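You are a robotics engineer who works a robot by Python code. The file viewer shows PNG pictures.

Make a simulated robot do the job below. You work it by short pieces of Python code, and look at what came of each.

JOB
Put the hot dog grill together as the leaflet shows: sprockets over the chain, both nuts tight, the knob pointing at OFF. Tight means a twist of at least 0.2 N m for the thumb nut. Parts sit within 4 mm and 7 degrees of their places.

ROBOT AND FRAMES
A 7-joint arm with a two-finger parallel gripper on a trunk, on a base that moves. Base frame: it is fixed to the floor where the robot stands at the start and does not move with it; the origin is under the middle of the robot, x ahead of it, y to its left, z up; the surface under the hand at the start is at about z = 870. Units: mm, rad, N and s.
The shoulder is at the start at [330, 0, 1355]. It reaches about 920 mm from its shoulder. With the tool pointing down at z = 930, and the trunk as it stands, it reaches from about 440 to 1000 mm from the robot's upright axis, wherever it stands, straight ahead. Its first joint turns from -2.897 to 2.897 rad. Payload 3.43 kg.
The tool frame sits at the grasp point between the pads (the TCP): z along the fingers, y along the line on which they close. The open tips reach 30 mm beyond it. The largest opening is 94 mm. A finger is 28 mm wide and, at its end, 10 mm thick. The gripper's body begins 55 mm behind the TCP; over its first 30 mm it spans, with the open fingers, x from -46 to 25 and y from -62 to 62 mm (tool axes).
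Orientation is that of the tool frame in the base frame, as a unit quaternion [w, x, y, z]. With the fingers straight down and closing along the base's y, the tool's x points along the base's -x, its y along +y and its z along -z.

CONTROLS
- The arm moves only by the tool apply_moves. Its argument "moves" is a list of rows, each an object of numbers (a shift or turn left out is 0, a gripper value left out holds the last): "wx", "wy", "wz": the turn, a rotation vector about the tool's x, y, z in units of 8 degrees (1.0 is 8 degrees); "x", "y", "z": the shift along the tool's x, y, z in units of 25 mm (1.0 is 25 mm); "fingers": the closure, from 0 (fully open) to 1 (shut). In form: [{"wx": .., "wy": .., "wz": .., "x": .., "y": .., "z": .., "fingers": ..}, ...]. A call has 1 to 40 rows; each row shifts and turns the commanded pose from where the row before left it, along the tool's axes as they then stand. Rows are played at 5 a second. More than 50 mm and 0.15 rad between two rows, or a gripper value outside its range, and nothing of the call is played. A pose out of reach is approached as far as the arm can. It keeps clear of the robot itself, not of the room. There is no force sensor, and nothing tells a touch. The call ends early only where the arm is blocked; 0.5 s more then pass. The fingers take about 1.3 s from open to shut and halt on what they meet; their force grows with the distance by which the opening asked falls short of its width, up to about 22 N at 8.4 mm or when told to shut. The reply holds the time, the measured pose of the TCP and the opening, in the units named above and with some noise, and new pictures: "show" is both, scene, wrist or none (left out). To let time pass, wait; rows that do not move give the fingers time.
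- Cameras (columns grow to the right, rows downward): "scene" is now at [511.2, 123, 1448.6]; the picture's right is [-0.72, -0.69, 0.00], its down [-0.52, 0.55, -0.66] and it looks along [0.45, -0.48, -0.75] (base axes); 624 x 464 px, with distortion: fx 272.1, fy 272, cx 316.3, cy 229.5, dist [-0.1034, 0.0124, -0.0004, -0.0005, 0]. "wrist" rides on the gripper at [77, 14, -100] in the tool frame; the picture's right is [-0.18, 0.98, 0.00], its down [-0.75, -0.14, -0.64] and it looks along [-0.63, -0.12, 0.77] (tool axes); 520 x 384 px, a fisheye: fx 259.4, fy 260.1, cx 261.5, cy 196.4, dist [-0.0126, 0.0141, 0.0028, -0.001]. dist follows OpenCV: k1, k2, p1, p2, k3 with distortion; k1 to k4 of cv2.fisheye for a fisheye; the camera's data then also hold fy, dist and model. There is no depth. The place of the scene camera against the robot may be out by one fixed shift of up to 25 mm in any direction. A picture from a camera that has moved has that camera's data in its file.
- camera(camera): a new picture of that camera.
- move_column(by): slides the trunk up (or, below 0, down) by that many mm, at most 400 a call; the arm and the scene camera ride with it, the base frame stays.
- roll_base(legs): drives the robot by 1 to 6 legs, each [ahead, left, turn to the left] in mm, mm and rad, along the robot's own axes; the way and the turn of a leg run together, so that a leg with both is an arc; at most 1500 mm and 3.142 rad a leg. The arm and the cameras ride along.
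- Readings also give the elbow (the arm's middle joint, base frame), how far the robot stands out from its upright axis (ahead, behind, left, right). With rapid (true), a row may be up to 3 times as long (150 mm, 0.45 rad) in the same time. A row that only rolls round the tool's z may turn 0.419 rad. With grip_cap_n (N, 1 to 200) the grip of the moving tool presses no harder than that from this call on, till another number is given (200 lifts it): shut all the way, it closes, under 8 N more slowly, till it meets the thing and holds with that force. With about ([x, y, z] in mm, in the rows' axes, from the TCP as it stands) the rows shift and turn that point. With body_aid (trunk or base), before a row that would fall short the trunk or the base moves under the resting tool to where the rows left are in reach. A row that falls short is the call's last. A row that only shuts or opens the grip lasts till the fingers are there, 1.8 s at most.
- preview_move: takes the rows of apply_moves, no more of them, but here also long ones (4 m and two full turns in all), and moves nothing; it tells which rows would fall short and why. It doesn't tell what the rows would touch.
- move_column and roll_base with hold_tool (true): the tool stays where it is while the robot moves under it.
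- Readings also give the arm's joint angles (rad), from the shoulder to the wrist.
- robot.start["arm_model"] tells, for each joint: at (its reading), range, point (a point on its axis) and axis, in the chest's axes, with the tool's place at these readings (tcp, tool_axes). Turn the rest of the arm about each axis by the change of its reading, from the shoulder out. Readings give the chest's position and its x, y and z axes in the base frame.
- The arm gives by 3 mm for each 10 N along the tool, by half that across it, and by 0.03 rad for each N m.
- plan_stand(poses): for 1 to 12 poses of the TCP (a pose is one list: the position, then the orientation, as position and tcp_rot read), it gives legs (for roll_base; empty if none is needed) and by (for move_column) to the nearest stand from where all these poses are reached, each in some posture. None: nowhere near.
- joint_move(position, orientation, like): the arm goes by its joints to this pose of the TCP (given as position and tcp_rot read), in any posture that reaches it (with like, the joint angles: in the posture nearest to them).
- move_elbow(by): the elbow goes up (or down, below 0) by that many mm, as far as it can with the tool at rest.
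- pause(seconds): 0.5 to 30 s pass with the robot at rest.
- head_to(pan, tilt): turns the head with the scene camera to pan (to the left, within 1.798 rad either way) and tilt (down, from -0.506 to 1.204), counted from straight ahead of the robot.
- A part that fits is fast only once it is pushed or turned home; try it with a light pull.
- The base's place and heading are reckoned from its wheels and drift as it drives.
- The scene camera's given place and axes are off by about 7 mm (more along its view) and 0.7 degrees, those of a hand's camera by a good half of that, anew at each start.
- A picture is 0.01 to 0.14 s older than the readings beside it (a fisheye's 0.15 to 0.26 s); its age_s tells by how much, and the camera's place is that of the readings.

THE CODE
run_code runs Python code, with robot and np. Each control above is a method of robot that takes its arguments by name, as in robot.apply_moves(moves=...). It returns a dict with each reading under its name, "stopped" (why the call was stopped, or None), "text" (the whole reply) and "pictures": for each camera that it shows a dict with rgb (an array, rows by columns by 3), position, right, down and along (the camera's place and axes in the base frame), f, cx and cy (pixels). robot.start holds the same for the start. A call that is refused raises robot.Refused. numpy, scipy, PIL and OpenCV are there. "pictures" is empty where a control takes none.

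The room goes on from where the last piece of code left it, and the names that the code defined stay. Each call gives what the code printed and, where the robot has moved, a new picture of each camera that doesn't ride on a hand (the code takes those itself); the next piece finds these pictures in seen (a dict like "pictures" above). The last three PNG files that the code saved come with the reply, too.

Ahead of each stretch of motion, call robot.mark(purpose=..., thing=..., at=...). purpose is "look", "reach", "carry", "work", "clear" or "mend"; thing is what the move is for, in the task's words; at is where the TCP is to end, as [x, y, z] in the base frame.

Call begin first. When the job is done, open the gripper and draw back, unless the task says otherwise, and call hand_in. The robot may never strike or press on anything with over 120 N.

Request:
begin()

```text
The code runs in /workdir/runs/start0.
clock: 0.0
position: [821.3, 195.1, 1209.3]
tcp_rot: [-0.001, 0.001, 1.0, 0.001]
grip_width: 93.9
joint angles: [-1.1, 1.422, 1.211, 1.456, -1.372, -1.906, -0.297]
elbow: [527.6, 312.3, 1314.7]
trunk travel left (down, up): [-550.0, 60.0]
robot x, y, heading: [-0.5, -1.4, 0.003]
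stands out: [887.0, 450.0, 388.0, 328.0]
chest position: [330.4, 0.5, 1355.5]
chest axes: [[1.0, 0.0, -0.0002], [0.0, 1.0, -0.0001], [0.0002, 0.0001, 1.0]]
head pan, tilt: [-0.808, 0.853]
at 0 s; pictures: scene
```

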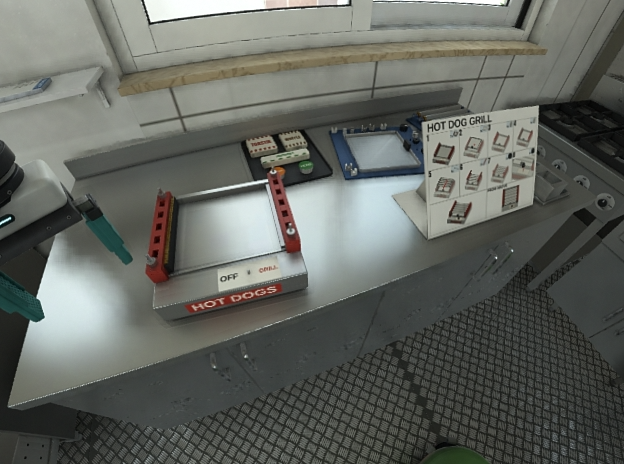

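```python
import cv2, numpy as np
from PIL import Image
print(robot.start.keys())
for k,v in robot.start.items():
    if k!='pictures': print(k, v)
p=robot.start['pictures']['scene']
print({k:v for k,v in p.items() if k!='rgb'})
def save(img,name,box=None,s=1):
    if box is not None:
        x0,y0,x1,y1=box
        img=img[y0:y1,x0:x1]
    if s!=1: img=cv2.resize(img,None,fx=s,fy=s,interpolation=cv2.INTER_CUBIC)
    Image.fromarray(img).save(name)
save(p['rgb'],'a.png',(400,90,570,250),6)
save(p['rgb'],'b.png',(220,100,440,200),5)
w=robot.camera(camera='wrist')
print(w['text'])
save(w['pictures']['wrist']['rgb'],'c.png',None,2)
```

```text
dict_keys(['stopped', 'text', 'clock', 'position', 'tcp_rot', 'grip_width', 'joint angles', 'elbow', 'trunk travel left (down, up)', 'robot x, y, heading', 'stands out', 'chest position', 'chest axes', 'head pan, tilt', 'pictures', 'arm_model'])
stopped None
text clock: 0.0
position: [821.3, 195.1, 1209.3]
tcp_rot: [-0.001, 0.001, 1.0, 0.001]
grip_width: 93.9
joint angles: [-1.1, 1.422, 1.211, 1.456, -1.372, -1.906, -0.297]
elbow: [527.6, 312.3, 1314.7]
trunk travel left (down, up): [-550.0, 60.0]
robot x, y, heading: [-0.5, -1.4, 0.003]
stands out: [887.0, 450.0, 388.0, 328.0]
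chest position: [330.4, 0.5, 1355.5]
chest axes: [[1.0, 0.0, -0.0002], [0.0, 1.0, -0.0001], [0.0002, 0.0001, 1.0]]
head pan, tilt: [-0.808, 0.853]
clock 0.0
position [821.3, 195.1, 1209.3]
tcp_rot [-0.001, 0.001, 1.0, 0.001]
grip_width 93.9
joint angles [-1.1, 1.422, 1.211, 1.456, -1.372, -1.906, -0.297]
elbow [527.6, 312.3, 1314.7]
trunk travel left (down, up) [-550.0, 60.0]
robot x, y, heading [-0.5, -1.4, 0.003]
stands out [887.0, 450.0, 388.0, 328.0]
chest position [330.4, 0.5, 1355.5]
chest axes [[1.0, 0.0, -0.0002], [0.0, 1.0, -0.0001], [0.0002, 0.0001, 1.0]]
head pan, tilt [-0.808, 0.853]
arm_model {'at': [-1.09868, 1.42209, 1.21161, 1.45526, -1.37113, -1.90503, -0.29583], 'range': [[-2.86234, 2.86234], [-1.15192, 2.16421], [-2.56563, 2.56563], [0.03491, 2.56563], [-2.86234, 2.86234], [-2.00713, 2.00713], [-3.00197, 3.00197]], 'point': [[-0.3, -0.2, 100.3], [-0.3, -0.2, 0.3], [49.8, 97.9, -16.2], [198.7, 312.4, -41.6], [306.9, 317.9, -14.0], [490.2, 194.5, 59.4], [490.2, 194.5, -10.6]], 'axis': [[0.0002, 0.0001, -1.0], [0.8906, -0.4547, 0.0001], [0.4497, 0.8808, -0.148], [0.2501, -0.2832, -0.9259], [0.9035, -0.2754, 0.3283], [-0.2914, -0.9566, -0.0002], [0.0003, 0.0002, -1.0]], 'slides': [False, False, False, False, False, False, False], 'tcp': [490.3, 194.5, -145.6], 'tool_axes': [[-1.0, -0.0001, -0.0003], [-0.0001, 1.0, 0.0002], [0.0003, 0.0002, -1.0]]}
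{'position': array([ 511.2,  123. , 1448.6]), 'right': array([-7.235e-01, -6.903e-01,  2.000e-04]), 'down': array([-0.5207,  0.5455, -0.6567]), 'along': array([ 0.4532, -0.4752, -0.7541]), 'f': 272.1, 'cx': 316.3, 'cy': 229.5, 'fy': 272.0, 'dist': array([-0.1034,  0.0124, -0.0004, -0.0005,  0.    ]), 'model': 'radial', 'age_s': 0.022}
taken
at 0 s; pictures: a.png, b.png, c.png
```

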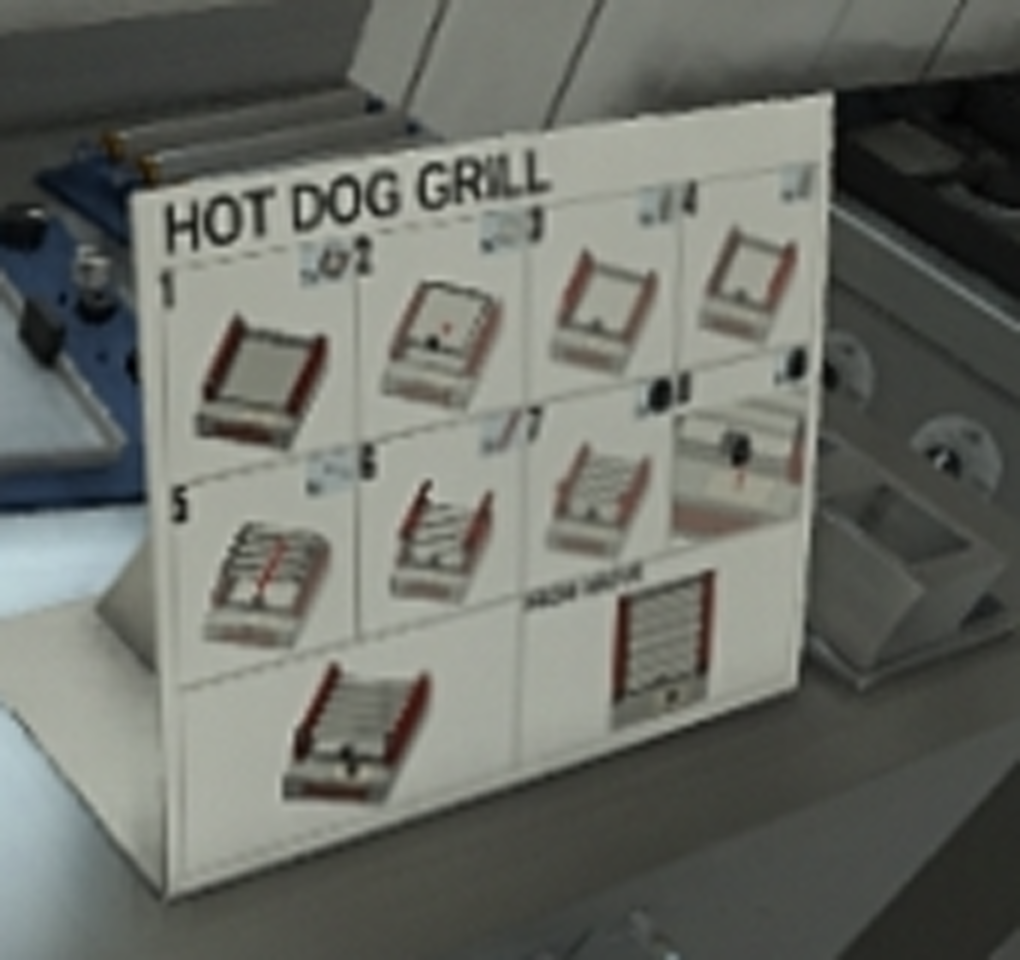

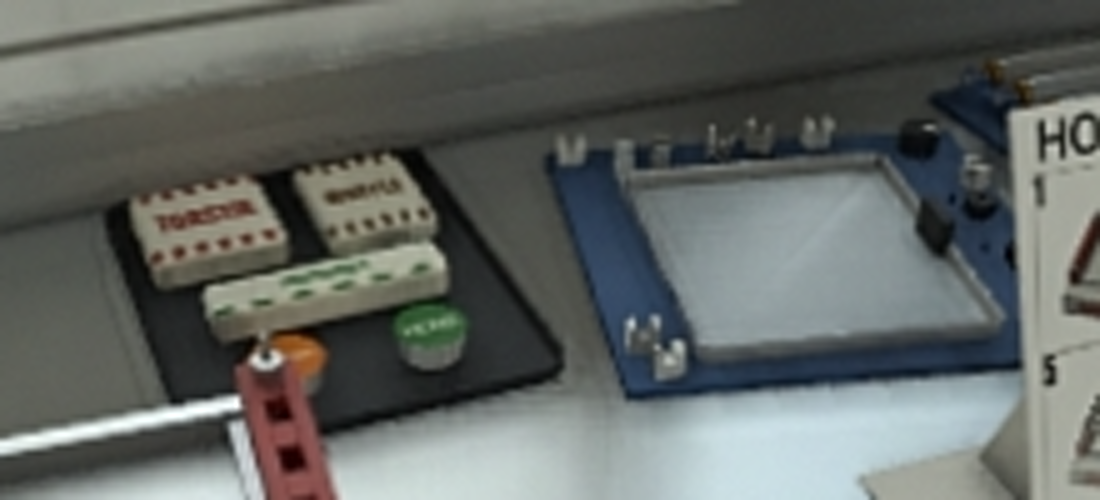

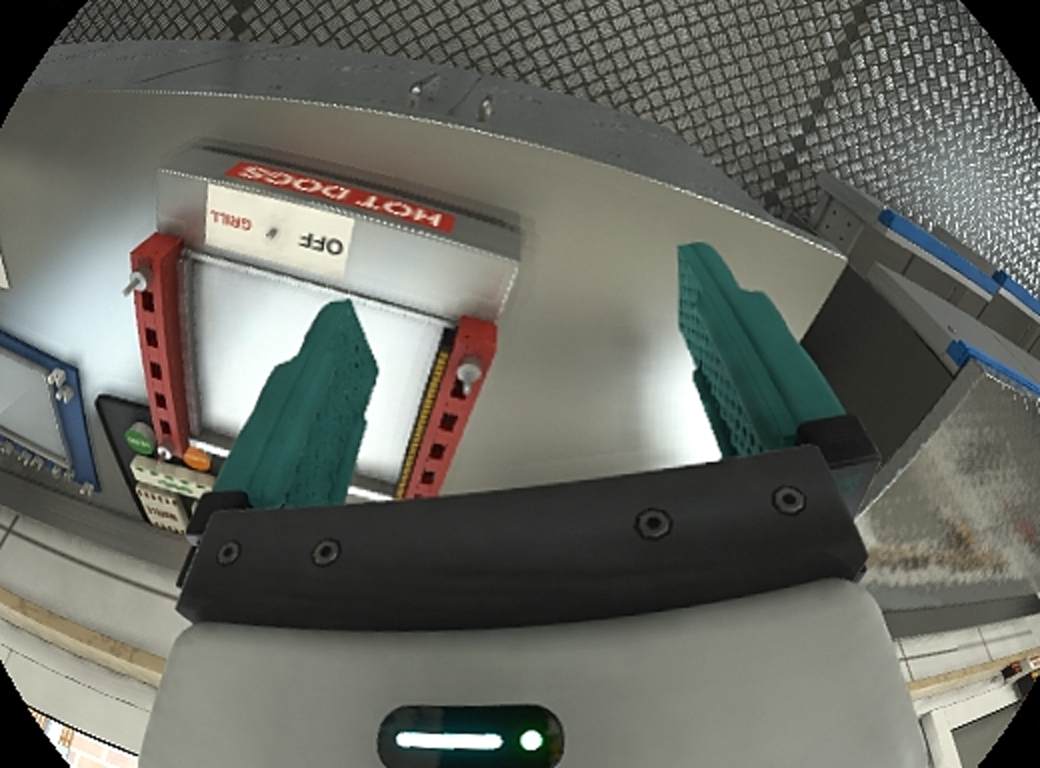

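```python
from scipy.spatial.transform import Rotation as Rot
def Kof(p): return np.array([[p['f'],0,p['cx']],[0,p.get('fy',p['f']),p['cy']],[0,0,1.]])
def Rcam(p):
    R=np.array([p['right'],p['down'],p['along']]).T
    U,S,Vt=np.linalg.svd(R); return U@Vt
def rays(p,uv):
    uv=np.array(uv,float).reshape(-1,1,2)
    if p['model']=='radial':
        n=cv2.undistortPointsIter(uv,Kof(p),np.array(p['dist']),None,None,(cv2.TERM_CRITERIA_COUNT|cv2.TERM_CRITERIA_EPS,100,1e-9)).reshape(-1,2)
        d=np.c_[n,np.ones(len(n))]
    else:
        u=uv.reshape(-1,2); x=(u[:,0]-p['cx'])/p['f']; y=(u[:,1]-p['cy'])/p['fy']
        td=np.hypot(x,y); k=p['dist']; t=td.copy()
        for i in range(20):
            f=t*(1+k[0]*t**2+k[1]*t**4+k[2]*t**6+k[3]*t**8)-td
            df=1+3*k[0]*t**2+5*k[1]*t**4+7*k[2]*t**6+9*k[3]*t**8
            t-=f/df
        s=np.sin(t)/np.maximum(td,1e-9)
        d=np.c_[x*s,y*s,np.cos(t)]
    d=d@Rcam(p).T
    return d/np.linalg.norm(d,axis=1,keepdims=True)
def onz(p,uv,z):
    d=rays(p,uv); o=np.array(p['position'])
    t=(z-o[2])/d[:,2]
    return o+d*t[:,None]
def proj(p,P):
    P=np.array(P,float).reshape(-1,3)
    c=(P-np.array(p['position']))@Rcam(p)
    k=p['dist']
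    if p['model']=='radial':
        x=c[:,0]/c[:,2]; y=c[:,1]/c[:,2]; r2=x*x+y*y
        ra=1+k[0]*r2+k[1]*r2**2+k[4]*r2**3
        xd=x*ra+2*k[2]*x*y+k[3]*(r2+2*x*x); yd=y*ra+k[2]*(r2+2*y*y)+2*k[3]*x*y
    else:
        r=np.hypot(c[:,0],c[:,1]); t=np.arctan2(r,c[:,2])
        td=t*(1+k[0]*t**2+k[1]*t**4+k[2]*t**6+k[3]*t**8)
        xd=c[:,0]/np.maximum(r,1e-9)*td; yd=c[:,1]/np.maximum(r,1e-9)*td
    return np.c_[xd*p['f']+p['cx'],yd*p['fy']+p['cy']]
def tri(obs):
    A=np.zeros((3,3));b=np.zeros(3)
    L=[]
    for p,uv in obs:
        d=rays(p,uv)[0]; o=np.array(p['position']); M=np.eye(3)-np.outer(d,d); A+=M;b+=M@o; L.append((M,o))
    X=np.linalg.solve(A,b)
    return X,[round(float(np.linalg.norm(M@(X-o))),1) for M,o in L]
np.set_printoptions(precision=1,suppress=True,linewidth=160)
s0=robot.start['pictures']['scene']; w0=w['pictures']['wrist']
print({k:v for k,v in w0.items() if k!='rgb'})
for n,uv in dict(leafL=(428,239),leafR=(533,205),grillFL=(165,322),grillFR=(308,290),tblFL=(9,407),tblF2=(300,312),tblF3=(500,243),blueFL=(345,179),blueBL=(330,132),black=(332,174),rollers=(407,120),bin=(544,205),back=(65,170),back2=(455,108)).items():
    print(n,onz(s0,uv,870))
def ortho(p,x0,x1,y0,y1,z,res=1.0,img=None):
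    # top view: image up = +x, image left = +y
    xs=np.arange(x1,x0,-res); ys=np.arange(y1,y0,-res)
    Y,X=np.meshgrid(ys,xs)
    uv=proj(p,np.c_[X.ravel(),Y.ravel(),np.full(X.size,z)]).astype(np.float32)
    return cv2.remap(p['rgb'] if img is None else img,uv[:,0].reshape(X.shape),uv[:,1].reshape(X.shape),cv2.INTER_CUBIC)
save(ortho(s0,450,1400,-1100,400,870,1.2),'a.png')
save(s0['rgb'],'b.png',(130,150,330,330),5)
```

```text
{'position': array([ 743.2,  209.3, 1308.2]), 'right': array([0.2, 1. , 0. ]), 'down': array([ 0.8, -0.1,  0.6]), 'along': array([ 0.6, -0.1, -0.8]), 'f': 259.4, 'cx': 261.5, 'cy': 196.4, 'fy': 260.1, 'dist': array([-0.,  0.,  0., -0.]), 'model': 'fisheye', 'age_s': 0.201}
leafL [[ 609.5 -431.1  870. ]]
leafR [[ 413.2 -815.5  870. ]]
grillFL [[914.5 193.8 870. ]]
grillFR [[741.7 -90.2 870. ]]
tblFL [[979.3 535.8 870. ]]
tblF2 [[715.5 -38.3 870. ]]
tblF3 [[ 446.3 -564.9  870. ]]
blueFL [[ 945.1 -472.6  870. ]]
blueBL [[1190.7 -672.4  870. ]]
black [[ 995.  -462.6  870. ]]
rollers [[ 1016.2 -1003.7   870. ]]
bin [[ 382.5 -846.   870. ]]
back [[1793.5  219.3  870. ]]
back2 [[  913.3 -1308.    870. ]]
at 0 s; pictures: a.png, b.png
```

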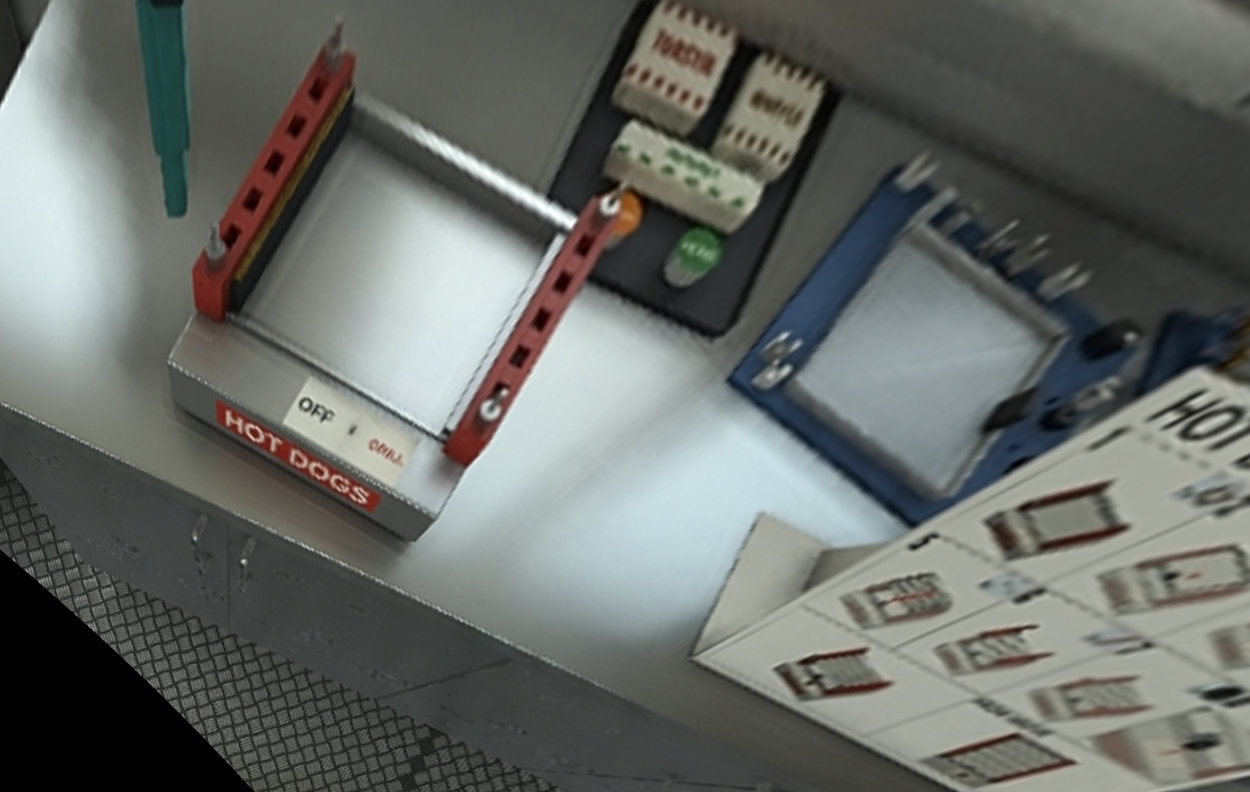

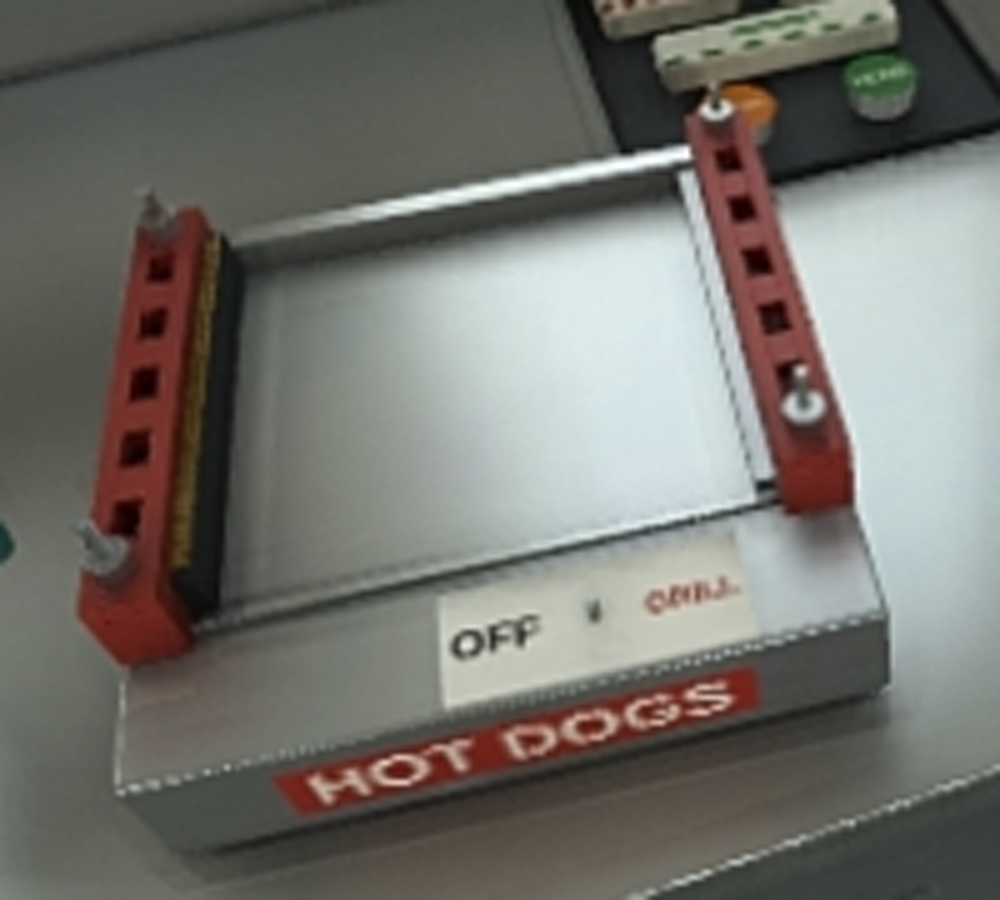

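```python
for z in (0,200,400): print(z,onz(s0,(460,455),z))
nv=np.array([0.9,-0.436,0]); nu=np.array([0.436,0.9,0])
d=rays(s0,(422,122))[0]; o=s0['position']; t=(-122-o@nu)/(d@nu); P=o+t*d; print(P,P@nv)
robot.mark(purpose='look',thing='floor and counter to the right',at=[821,195,1209])
r=robot.head_to(pan=-1.6,tilt=0.95)
print(r['text']); s1=r['pictures']['scene']; print(s1['position'])
save(s1['rgb'],'a.png',None,2)
```

```text
0 [[  22.3 -277.     0. ]]
200 [[  89.8 -221.7  200. ]]
400 [[ 157.3 -166.5  400. ]]
[ 750.5 -499.2 1138.7] 893.118713097421
clock: 1.5
position: [821.3, 195.1, 1209.3]
tcp_rot: [-0.001, 0.001, 1.0, 0.001]
grip_width: 93.9
joint angles: [-1.1, 1.422, 1.211, 1.456, -1.372, -1.906, -0.297]
elbow: [527.6, 312.3, 1314.7]
trunk travel left (down, up): [-550.0, 60.0]
robot x, y, heading: [-0.5, -1.4, 0.003]
stands out: [887.0, 450.0, 388.0, 328.0]
chest position: [330.4, 0.5, 1355.5]
chest axes: [[1.0, 0.0, -0.0002], [0.0, 1.0, -0.0001], [0.0002, 0.0001, 1.0]]
head pan, tilt: [-1.599, 0.948]
[ 439.7  103.  1439.6]
at 2 s; pictures: scene, a.png
```

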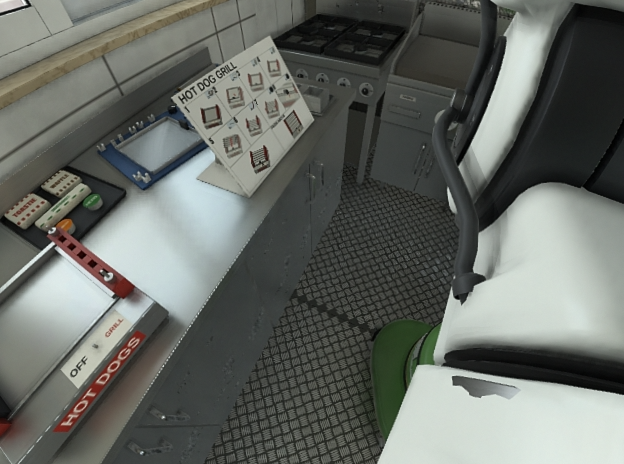

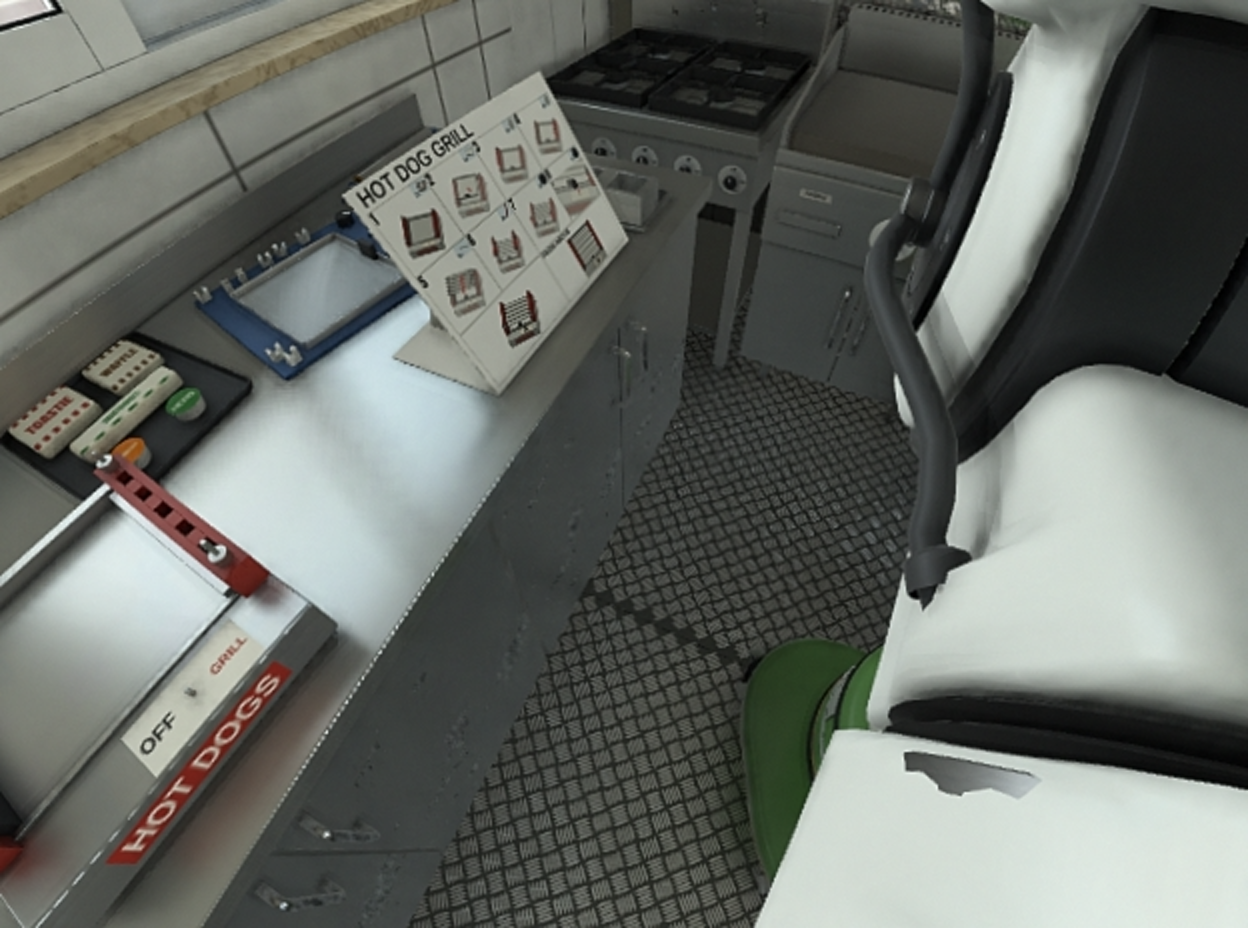

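```python
def UV(P):
    P=np.array(P,float).reshape(-1,3); return np.c_[P@nu,P@nv,P[:,2]]
for uv in [(372,340),(373,370),(380,420),(400,320),(387,436)]:
    print(uv,[onz(s1,uv,z)[0] for z in (100,200,300,400)])
print('cab floor',UV(onz(s1,[(341,200),(300,285),(270,330),(210,455)],0)))
print('counter edge',UV(onz(s1,[(355,92),(268,215),(195,320),(130,425)],870)))
print('stove leg',UV(onz(s1,[(360,183),(420,193)],0)))
print('leaf',UV(onz(s1,[(249,197),(314,120),(196,178)],870)))
for a,b in [((428,239),(249,197)),((422,122),(172,97)),((539,105),(271,36)),((345,179),(144,189))]:
    X,e=tri([(s0,a),(s1,b)]); print(UV(X),e)
```

```text
(372, 340) [array([ 164.5, -202. ,  100. ]), array([ 185. , -179.2,  200. ]), array([ 205.6, -156.5,  300. ]), array([ 226.1, -133.7,  400. ])]
(373, 370) [array([177.3, -67.8, 100. ]), array([196.8, -55. , 200. ]), array([216.4, -42.3, 300. ]), array([236. , -29.5, 400. ])]
(380, 420) [array([172.3, 133.8, 100. ]), array([192.2, 131.5, 200. ]), array([212.2, 129.2, 300. ]), array([232.2, 126.9, 400. ])]
(400, 320) [array([  10.8, -292.3,  100. ]), array([  42.8, -262.8,  200. ]), array([  74.9, -233.3,  300. ]), array([ 106.9, -203.8,  400. ])]
(387, 436) [array([150.8, 194.8, 100. ]), array([172.4, 187.9, 200. ]), array([193.9, 181.1, 300. ]), array([215.5, 174.2, 400. ])]
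cab floor [[-966.   721.1    0. ]
 [-265.5  699.8    0. ]
 [  29.2  730.2    0. ]
 [ 628.   700.5    0. ]]
counter edge [[-811.7  663.5  870. ]
 [ -79.6  656.9  870. ]
 [ 234.6  657.2  870. ]
 [ 453.3  648.4  870. ]]
stove leg [[-1184.2   652.7    -0. ]
 [-1273.9   215.      0. ]]
leaf [[-114.3  739.8  870. ]
 [-542.5  731.9  870. ]
 [-115.1  935.   870. ]]
[[-78.8 705.  923.1]] [1.5, 1.5]
[[-102.3  872.2 1151.3]] [0.7, 0.7]
[[-537.2  876.3 1143.1]] [3.4, 3.4]
[[  -7.  1045.   880.4]] [0.0, 0.0]
at 2 s; pictures: none, as the robot has not moved
```

```python
H0=np.arctan2(nv[1],nv[0])
nv=np.array([np.cos(H0),np.sin(H0),0]); nu=np.array([-np.sin(H0),np.cos(H0),0])
def leg_to(cur,u,v,h):
    x,y,th=cur; P=u*nu+v*nv
    d=np.array([P[0]-x,P[1]-y]); c,s=np.cos(th),np.sin(th)
    dl=np.array([c*d[0]+s*d[1],-s*d[0]+c*d[1]]); dt=h-th
    if abs(dt)>1e-4:
        V=np.array([[np.sin(dt),-(1-np.cos(dt))],[1-np.cos(dt),np.sin(dt)]])/dt
        dl=np.linalg.solve(V,dl)
    return [float(dl[0]),float(dl[1]),float(dt)]
lg=leg_to(r['robot x, y, heading'],-480,20,H0); print(lg, -480*nu+20*nv)
robot.mark(purpose='look',thing='leaflet',at=list((-285*nu+841*nv)+[0,0,1209]))
r=robot.roll_base(legs=[lg]); print(r['text'])
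r=robot.head_to(pan=-0.1,tilt=0.95); s2=r['pictures']['scene']
save(s2['rgb'],'a.png',None,2)
```

```text
[-89.15716434673075, -474.77469071490265, -0.4541259021215425] [-191.3 -440.7    0. ]
clock: 5.6
position: [638.0, -604.8, 1209.2]
tcp_rot: [0.0, 0.212, 0.977, 0.0]
grip_width: 93.9
joint angles: [-1.086, 1.386, 1.162, 1.457, -1.325, -1.946, -0.288]
elbow: [420.4, -380.7, 1301.2]
trunk travel left (down, up): [-551.0, 59.0]
robot x, y, heading: [-193.0, -442.4, -0.422]
stands out: [887.0, 450.0, 385.0, 339.0]
chest position: [111.6, -578.7, 1355.1]
chest axes: [[0.9097, -0.4153, -0.0002], [0.4153, 0.9097, 0.0], [0.0001, -0.0001, 1.0]]
head pan, tilt: [-1.599, 0.948]
at 8 s; pictures: scene, a.png
```

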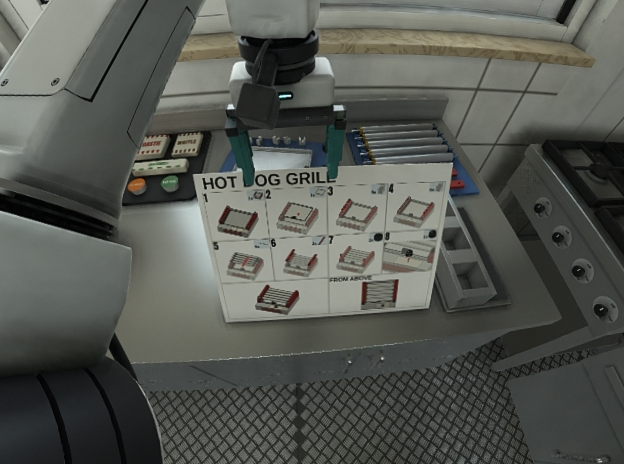

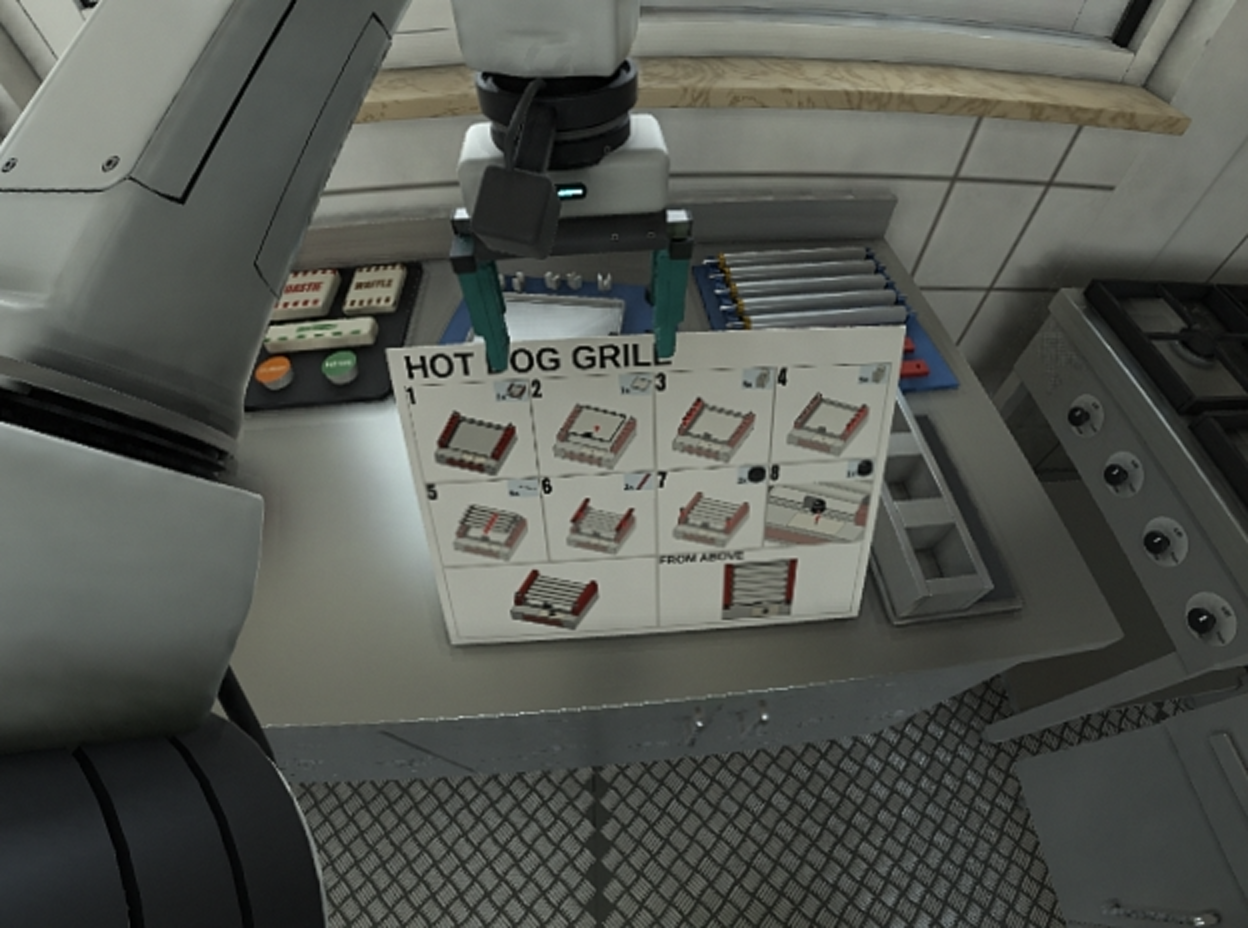

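```python
def avg(cam,n=8):
    ps=[robot.camera(camera=cam)['pictures'][cam] for i in range(n)]
    p=dict(ps[-1]); p['f32']=np.mean([q['rgb'].astype(np.float32) for q in ps],0); p['rgb']=np.clip(p['f32']+.5,0,255).astype(np.uint8)
    for k in ('position','right','down','along'): p[k]=np.mean([q[k] for q in ps],0)
    return p
s2=avg('scene'); w2=avg('wrist')
save(s2['rgb'],'a.png',(190,160,460,325),5)
save(np.ascontiguousarray(w2['rgb'][::-1,::-1]),'b.png',None,2.5)
print(robot.camera(camera='scene')['text'])
```

```text
taken
at 8 s; pictures: a.png, b.png
```

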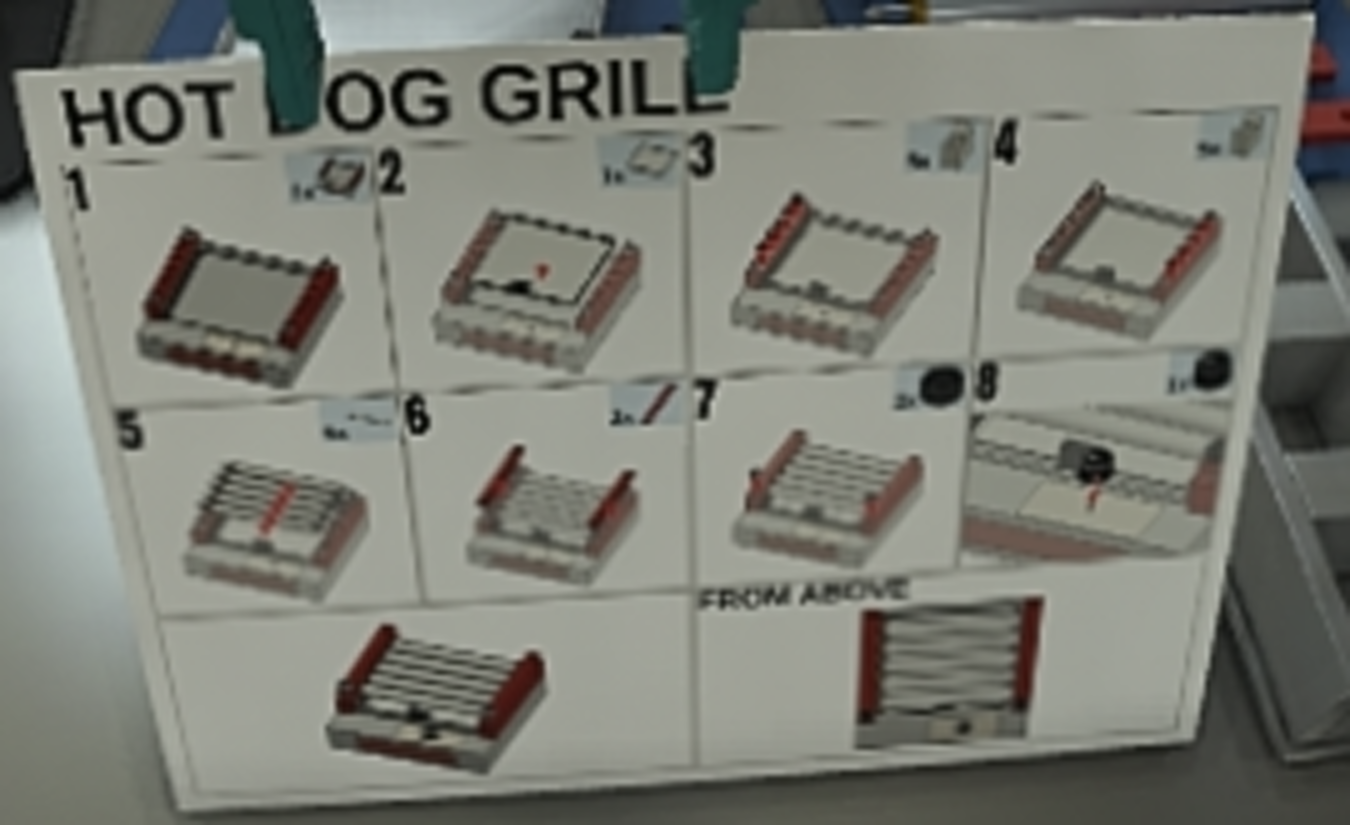

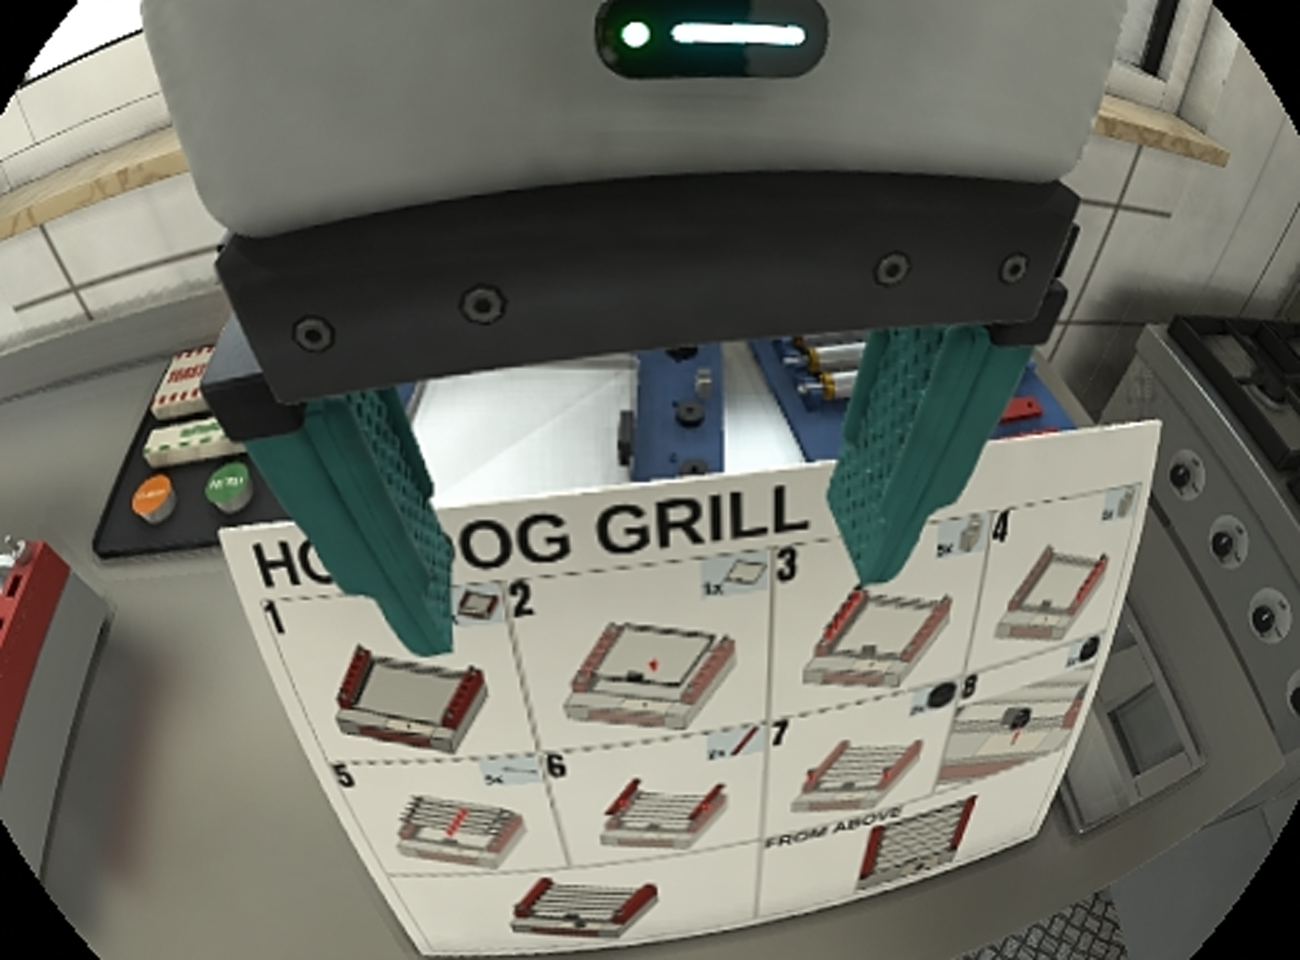

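```python
import time
def fromw(u,v,s=2.5): return (519-(u+0.5)/s+0.5, 383-(v+0.5)/s+0.5)
def froms(u,v,x0,y0,s): return (x0+(u+.5)/s-.5,y0+(v+.5)/s-.5)
cs=[froms(*q,190,160,5) for q in [(15,72),(1313,15),(1194,740),(178,810)]]
cw=[fromw(*q) for q in [(218,528),(1162,421),(1035,838),(424,955)]]
C=[]
for a,b in zip(cs,cw):
    X,e=tri([(s2,a),(w2,b)]); C.append(X); print(UV(X),e)
def rect(p,O,ex,ey,W,Hh,res):
    xs=np.arange(0,W,res); ys=np.arange(0,Hh,res); X,Y=np.meshgrid(xs,ys)
    P=O+X.reshape(-1,1)*ex+Y.reshape(-1,1)*ey
    uv=proj(p,P).astype(np.float32)
    return cv2.remap(p['rgb'],uv[:,0].reshape(X.shape),uv[:,1].reshape(X.shape),cv2.INTER_LANCZOS4)
ex=(C[1]-C[0]); W=np.linalg.norm(ex); ex/=W; ey=C[3]-C[0]; Hh=np.linalg.norm(ey); ey/=Hh
print(W,Hh)
save(rect(w2,C[0],ex,ey,W,Hh,0.3),'a.png')
save(s2['rgb'],'b.png',(335,110,495,210),8)
save(np.ascontiguousarray(w2['rgb'][::-1,::-1]),'c.png',(230,125,430,200),7)
```

```text
[[ -87.9  923.9 1108.8]] [2.2, 2.2]
[[-553.5  904.7 1122. ]] [1.8, 1.8]
[[-551.7  737.4  840.6]] [1.5, 1.5]
[[-91.  746.7 826.6]] [2.9, 2.9]
466.22086184789237 333.20188323747703
at 8 s; pictures: a.png, b.png, c.png
```

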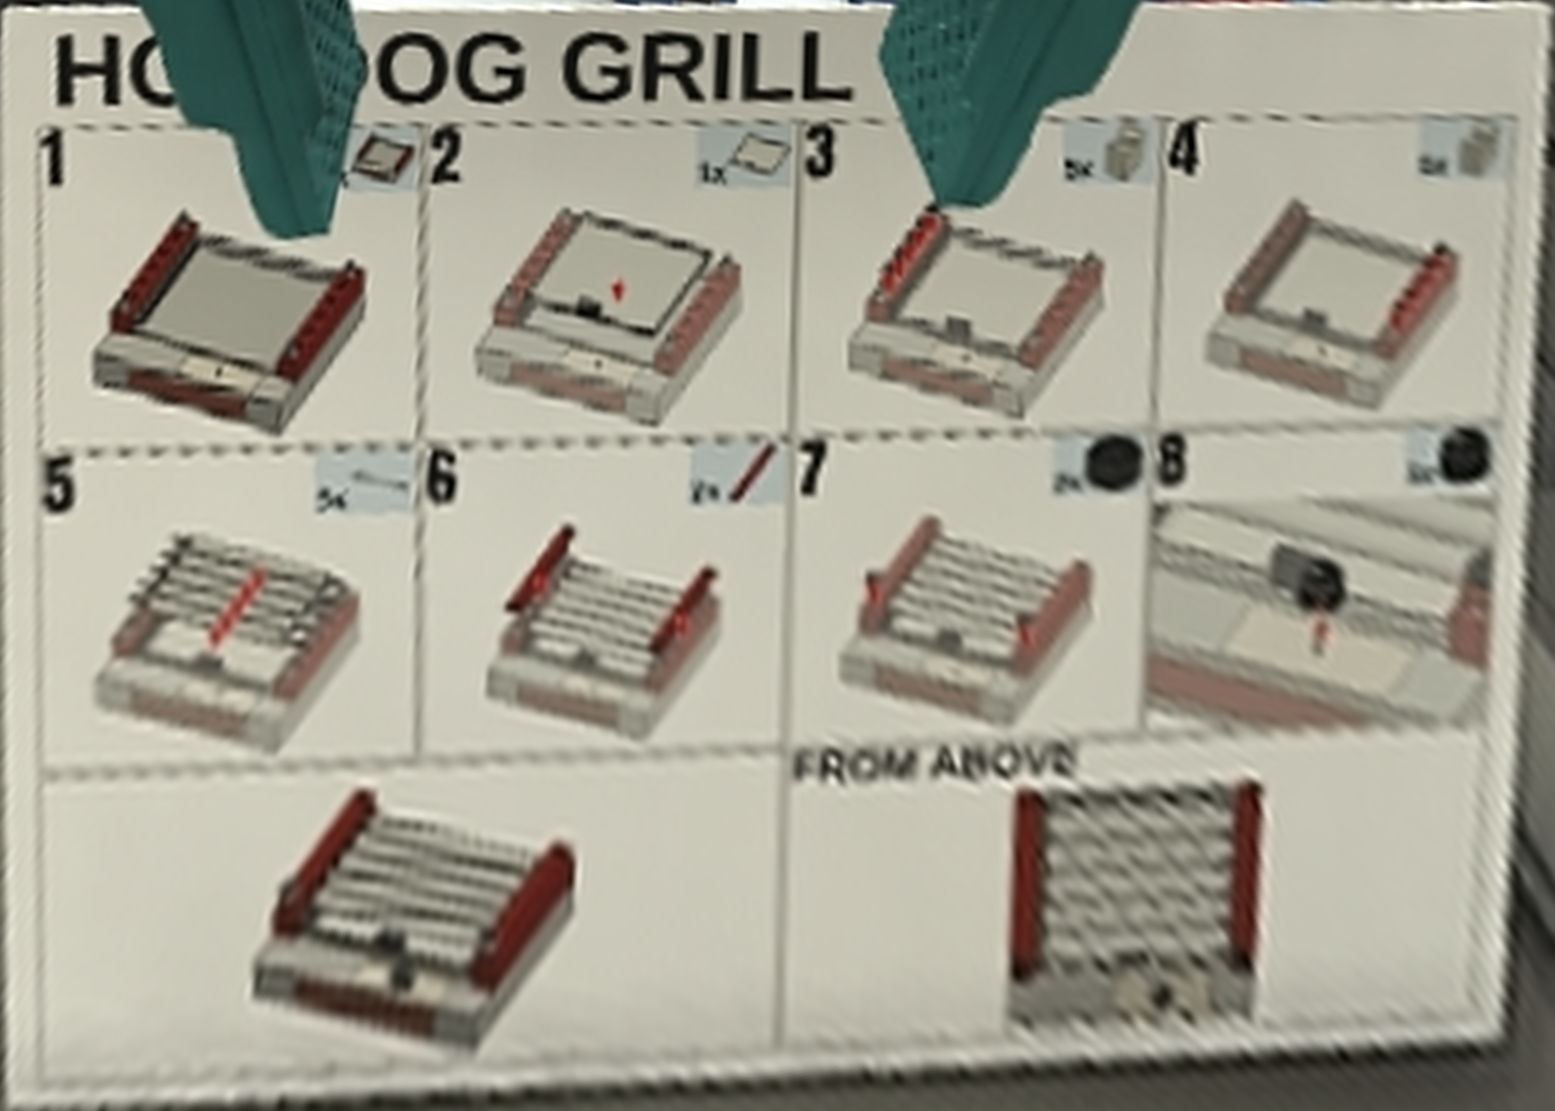

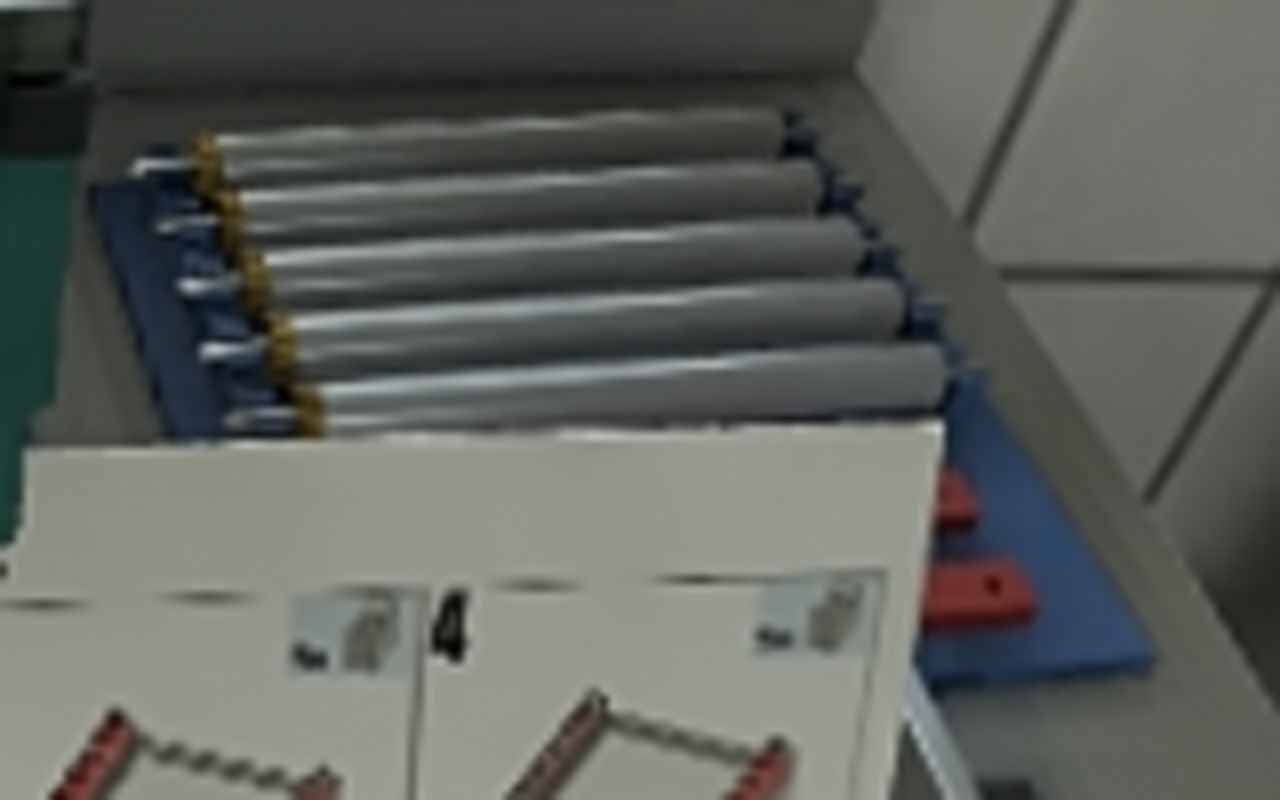

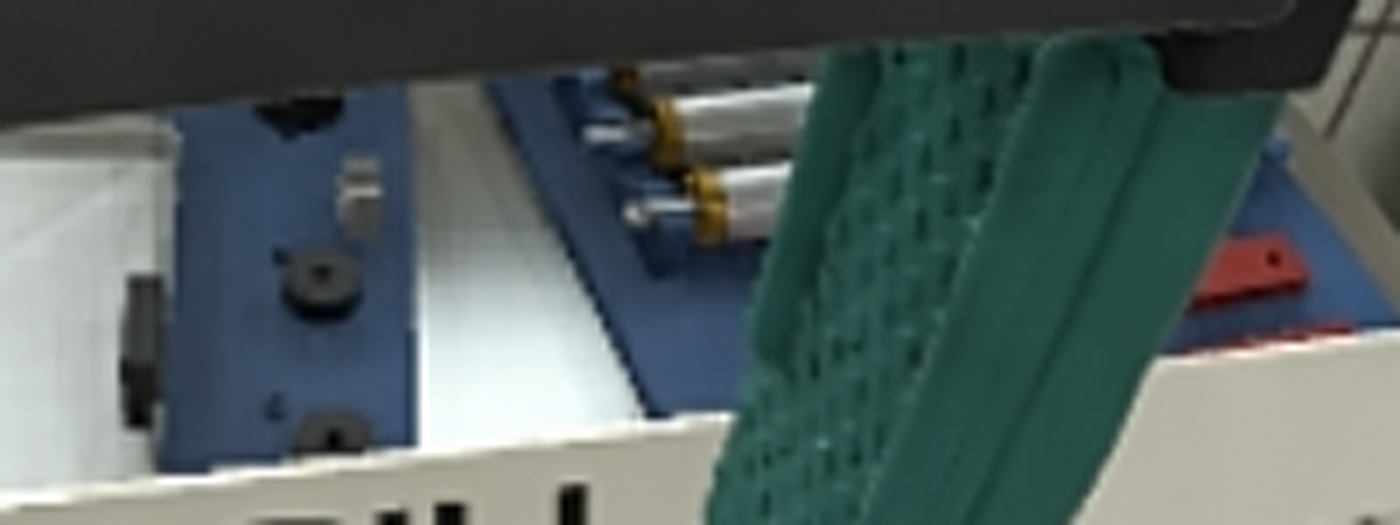

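```python
print('bearings');print(UV(onz(s0,[(334,131),(345,131),(352,131),(364,129),(371,127),(383,126),(348,167),(354,172),(415,134),(418,139)],885)))
print('knob,tab',UV(onz(s0,[(404,127)],885)),UV(onz(s0,[(407,145)],900)))
f0=lambda u,v: froms(u,v,130,150,5)
ww=lambda u,v:((u+.5)/2-.5,(v+.5)/2-.5)
for n,a,b in [('FLpocket',f0(126,517),ww(456,385)),('L2',f0(134,449),ww(447,420)),('L3',f0(144,383),ww(436,453)),('R2',f0(775,317),ww(152,338)),('R3',f0(758,261),ww(155,372)),('R4',f0(741,208),ww(160,402)),('R5',f0(728,158),ww(166,428)),('shaft',f0(594,612),ww(273,233)),('herb',f0(880,73),ww(138,437)),('FLtop',f0(117,795),ww(520,262)),('FRtop',f0(888,608),ww(158,170))]:
    X,e=tri([(s0,a),(w0,b)]); print(n,UV(X),e)
print('rollers',UV(onz(s2,[froms(*q,335,110,8) for q in [(135,165),(810,130),(230,420),(975,375)]],895)))
print('bars',UV(onz(s2,[froms(*q,335,110,8) for q in [(993,583),(950,485),(1158,660),(92,187)]],880)))
AM=robot.start['arm_model']
q_at=np.array(AM['at']); jp=np.array(AM['point']); ja=np.array(AM['axis']); ja/=np.linalg.norm(ja,axis=1,keepdims=True); jr=np.array(AM['range'])
def fk(q,pts=False):
    R=np.eye(3); t=np.zeros(3); out=[]
    for i in range(7):
        out.append(R@jp[i]+t)
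        Ri=Rot.from_rotvec(ja[i]*(q[i]-q_at[i])).as_matrix()
        t=t+R@(jp[i]-Ri@jp[i]); R=R@Ri
    p=R@np.array(AM['tcp'])+t; Rt=R@np.array(AM['tool_axes']).T
    return (p,Rt,np.array(out)) if pts else (p,Rt)
print(fk(np.zeros(7),True))
for e in (0.035,0.2,0.4,0.6):
    q=np.zeros(7);q[3]=e; print(e,np.linalg.norm(fk(q,True)[2][5]))
```

```text
bearings
[[ -93.7 1341.8  885. ]
 [-136.2 1326.5  885. ]
 [-163.4 1317.   885. ]
 [-218.2 1315.6  885. ]
 [-254.3 1321.2  885. ]
 [-307.7 1312.7  885. ]
 [ -41.8 1096.6  885. ]
 [ -48.9 1063.8  885. ]
 [-401.7 1212.2  885. ]
 [-390.1 1174.7  885. ]]
knob,tab [[-390.3 1277.   885. ]] [[-303.2 1130.5  900. ]]
FLpocket [[ 527.1  808.9 1024.9]] [2.1, 2.1]
L2 [[ 526.5  848.7 1020.7]] [1.4, 1.4]
L3 [[ 523.7  888.6 1019.4]] [1.5, 1.5]
R2 [[244.1 863.8 983. ]] [1.3, 1.3]
R3 [[241.9 901.1 986.7]] [1.5, 1.5]
R4 [[240.  939.3 988.7]] [0.7, 0.7]
R5 [[235.8 981.4 986.6]] [0.7, 0.7]
shaft [[359.9 755.7 949.7]] [4.4, 4.4]
herb [[  99.1 1133.3  900.6]] [5.2, 5.2]
FLtop [[556.5 730.9 960.4]] [7.3, 7.3]
FRtop [[237.3 721.5 934.7]] [3.2, 3.2]
rollers [[-461.4 1344.2  895. ]
 [-769.4 1359.   895. ]
 [-471.4 1178.5  895. ]
 [-777.9 1190.5  895. ]]
bars [[-750.  1090.1  880. ]
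 [-754.2 1143.6  880. ]
 [-799.1 1048.   880. ]
 [-445.2 1351.   880. ]]
(array([  -0.1,  -64.6, -904.8]), array([[-1., -0.,  0.],
       [-0.,  1.,  0.],
       [-0.,  0., -1.]]), array([[  -0.3,   -0.2,  100.3],
       [  -0.3,   -0.2,    0.3],
       [  -0.3,   -0.2, -111.1],
       [  37.2,   -0.1, -370.7],
       [  -0.3,   -0.1, -476.1],
       [  -0.2,  -64.6, -699.8],
       [  -0.2,  -64.6, -769.8]]))
0.035 703.9386697095081
0.2 706.700480253073
0.4 703.6802499500877
0.6 693.7139423035467
at 8 s; pictures: none, as the robot has not moved
```

```python
print(UV(onz(w0,[ww(*q) for q in [(200,95),(500,130),(700,195),(845,257)]],870)))
print('leaf bottom w2',UV(onz(w2,cw[2:],870)),'s2',UV(onz(s2,cs[2:],870)))
print('edge s2',UV(onz(s2,[ww(*q) for q in [(275,727),(700,700),(1122,636)]],870)))
def Rq(q): return Rot.from_quat([q[1],q[2],q[3],q[0]]).as_matrix()
r2=r
def tool2w(r,P): return np.array(P,float).reshape(-1,3)@Rq(r['tcp_rot']).T+np.array(r['position'])
tips=[[0,47,30],[0,57,30],[0,-47,30],[0,-57,30],[0,0,0]]
def draw(p,P,box,s,name,col=(255,0,0)):
    x0,y0,x1,y1=box
    im=cv2.resize(p['rgb'][y0:y1,x0:x1],None,fx=s,fy=s,interpolation=cv2.INTER_CUBIC)
    for u,v in proj(p,P):
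        cv2.drawMarker(im,(int(round((u-x0+.5)*s-.5)),int(round((v-y0+.5)*s-.5))),col,cv2.MARKER_CROSS,12,1)
    Image.fromarray(im).save(name)
draw(s2,tool2w(r,tips),(215,40,365,200),7,'a.png')
draw(w2,tool2w(r,tips),(120,90,460,290),4,'b.png')
draw(s0,tool2w(robot.start,tips),(0,180,160,340),6,'c.png')
```

```text
[[237.3 671.7 870. ]
 [515.8 663.7 870. ]
 [700.9 666.8 870. ]
 [882.8 666.3 870. ]]
leaf bottom w2 [[-531.3  738.4  870. ]
 [-108.3  747.9  870. ]] s2 [[-539.9  729.1  870. ]
 [-101.6  733.2  870. ]]
edge s2 [[  72.7  654.4  870. ]
 [-355.6  658.6  870. ]
 [-848.3  667.6  870. ]]
at 8 s; pictures: a.png, b.png, c.png
```

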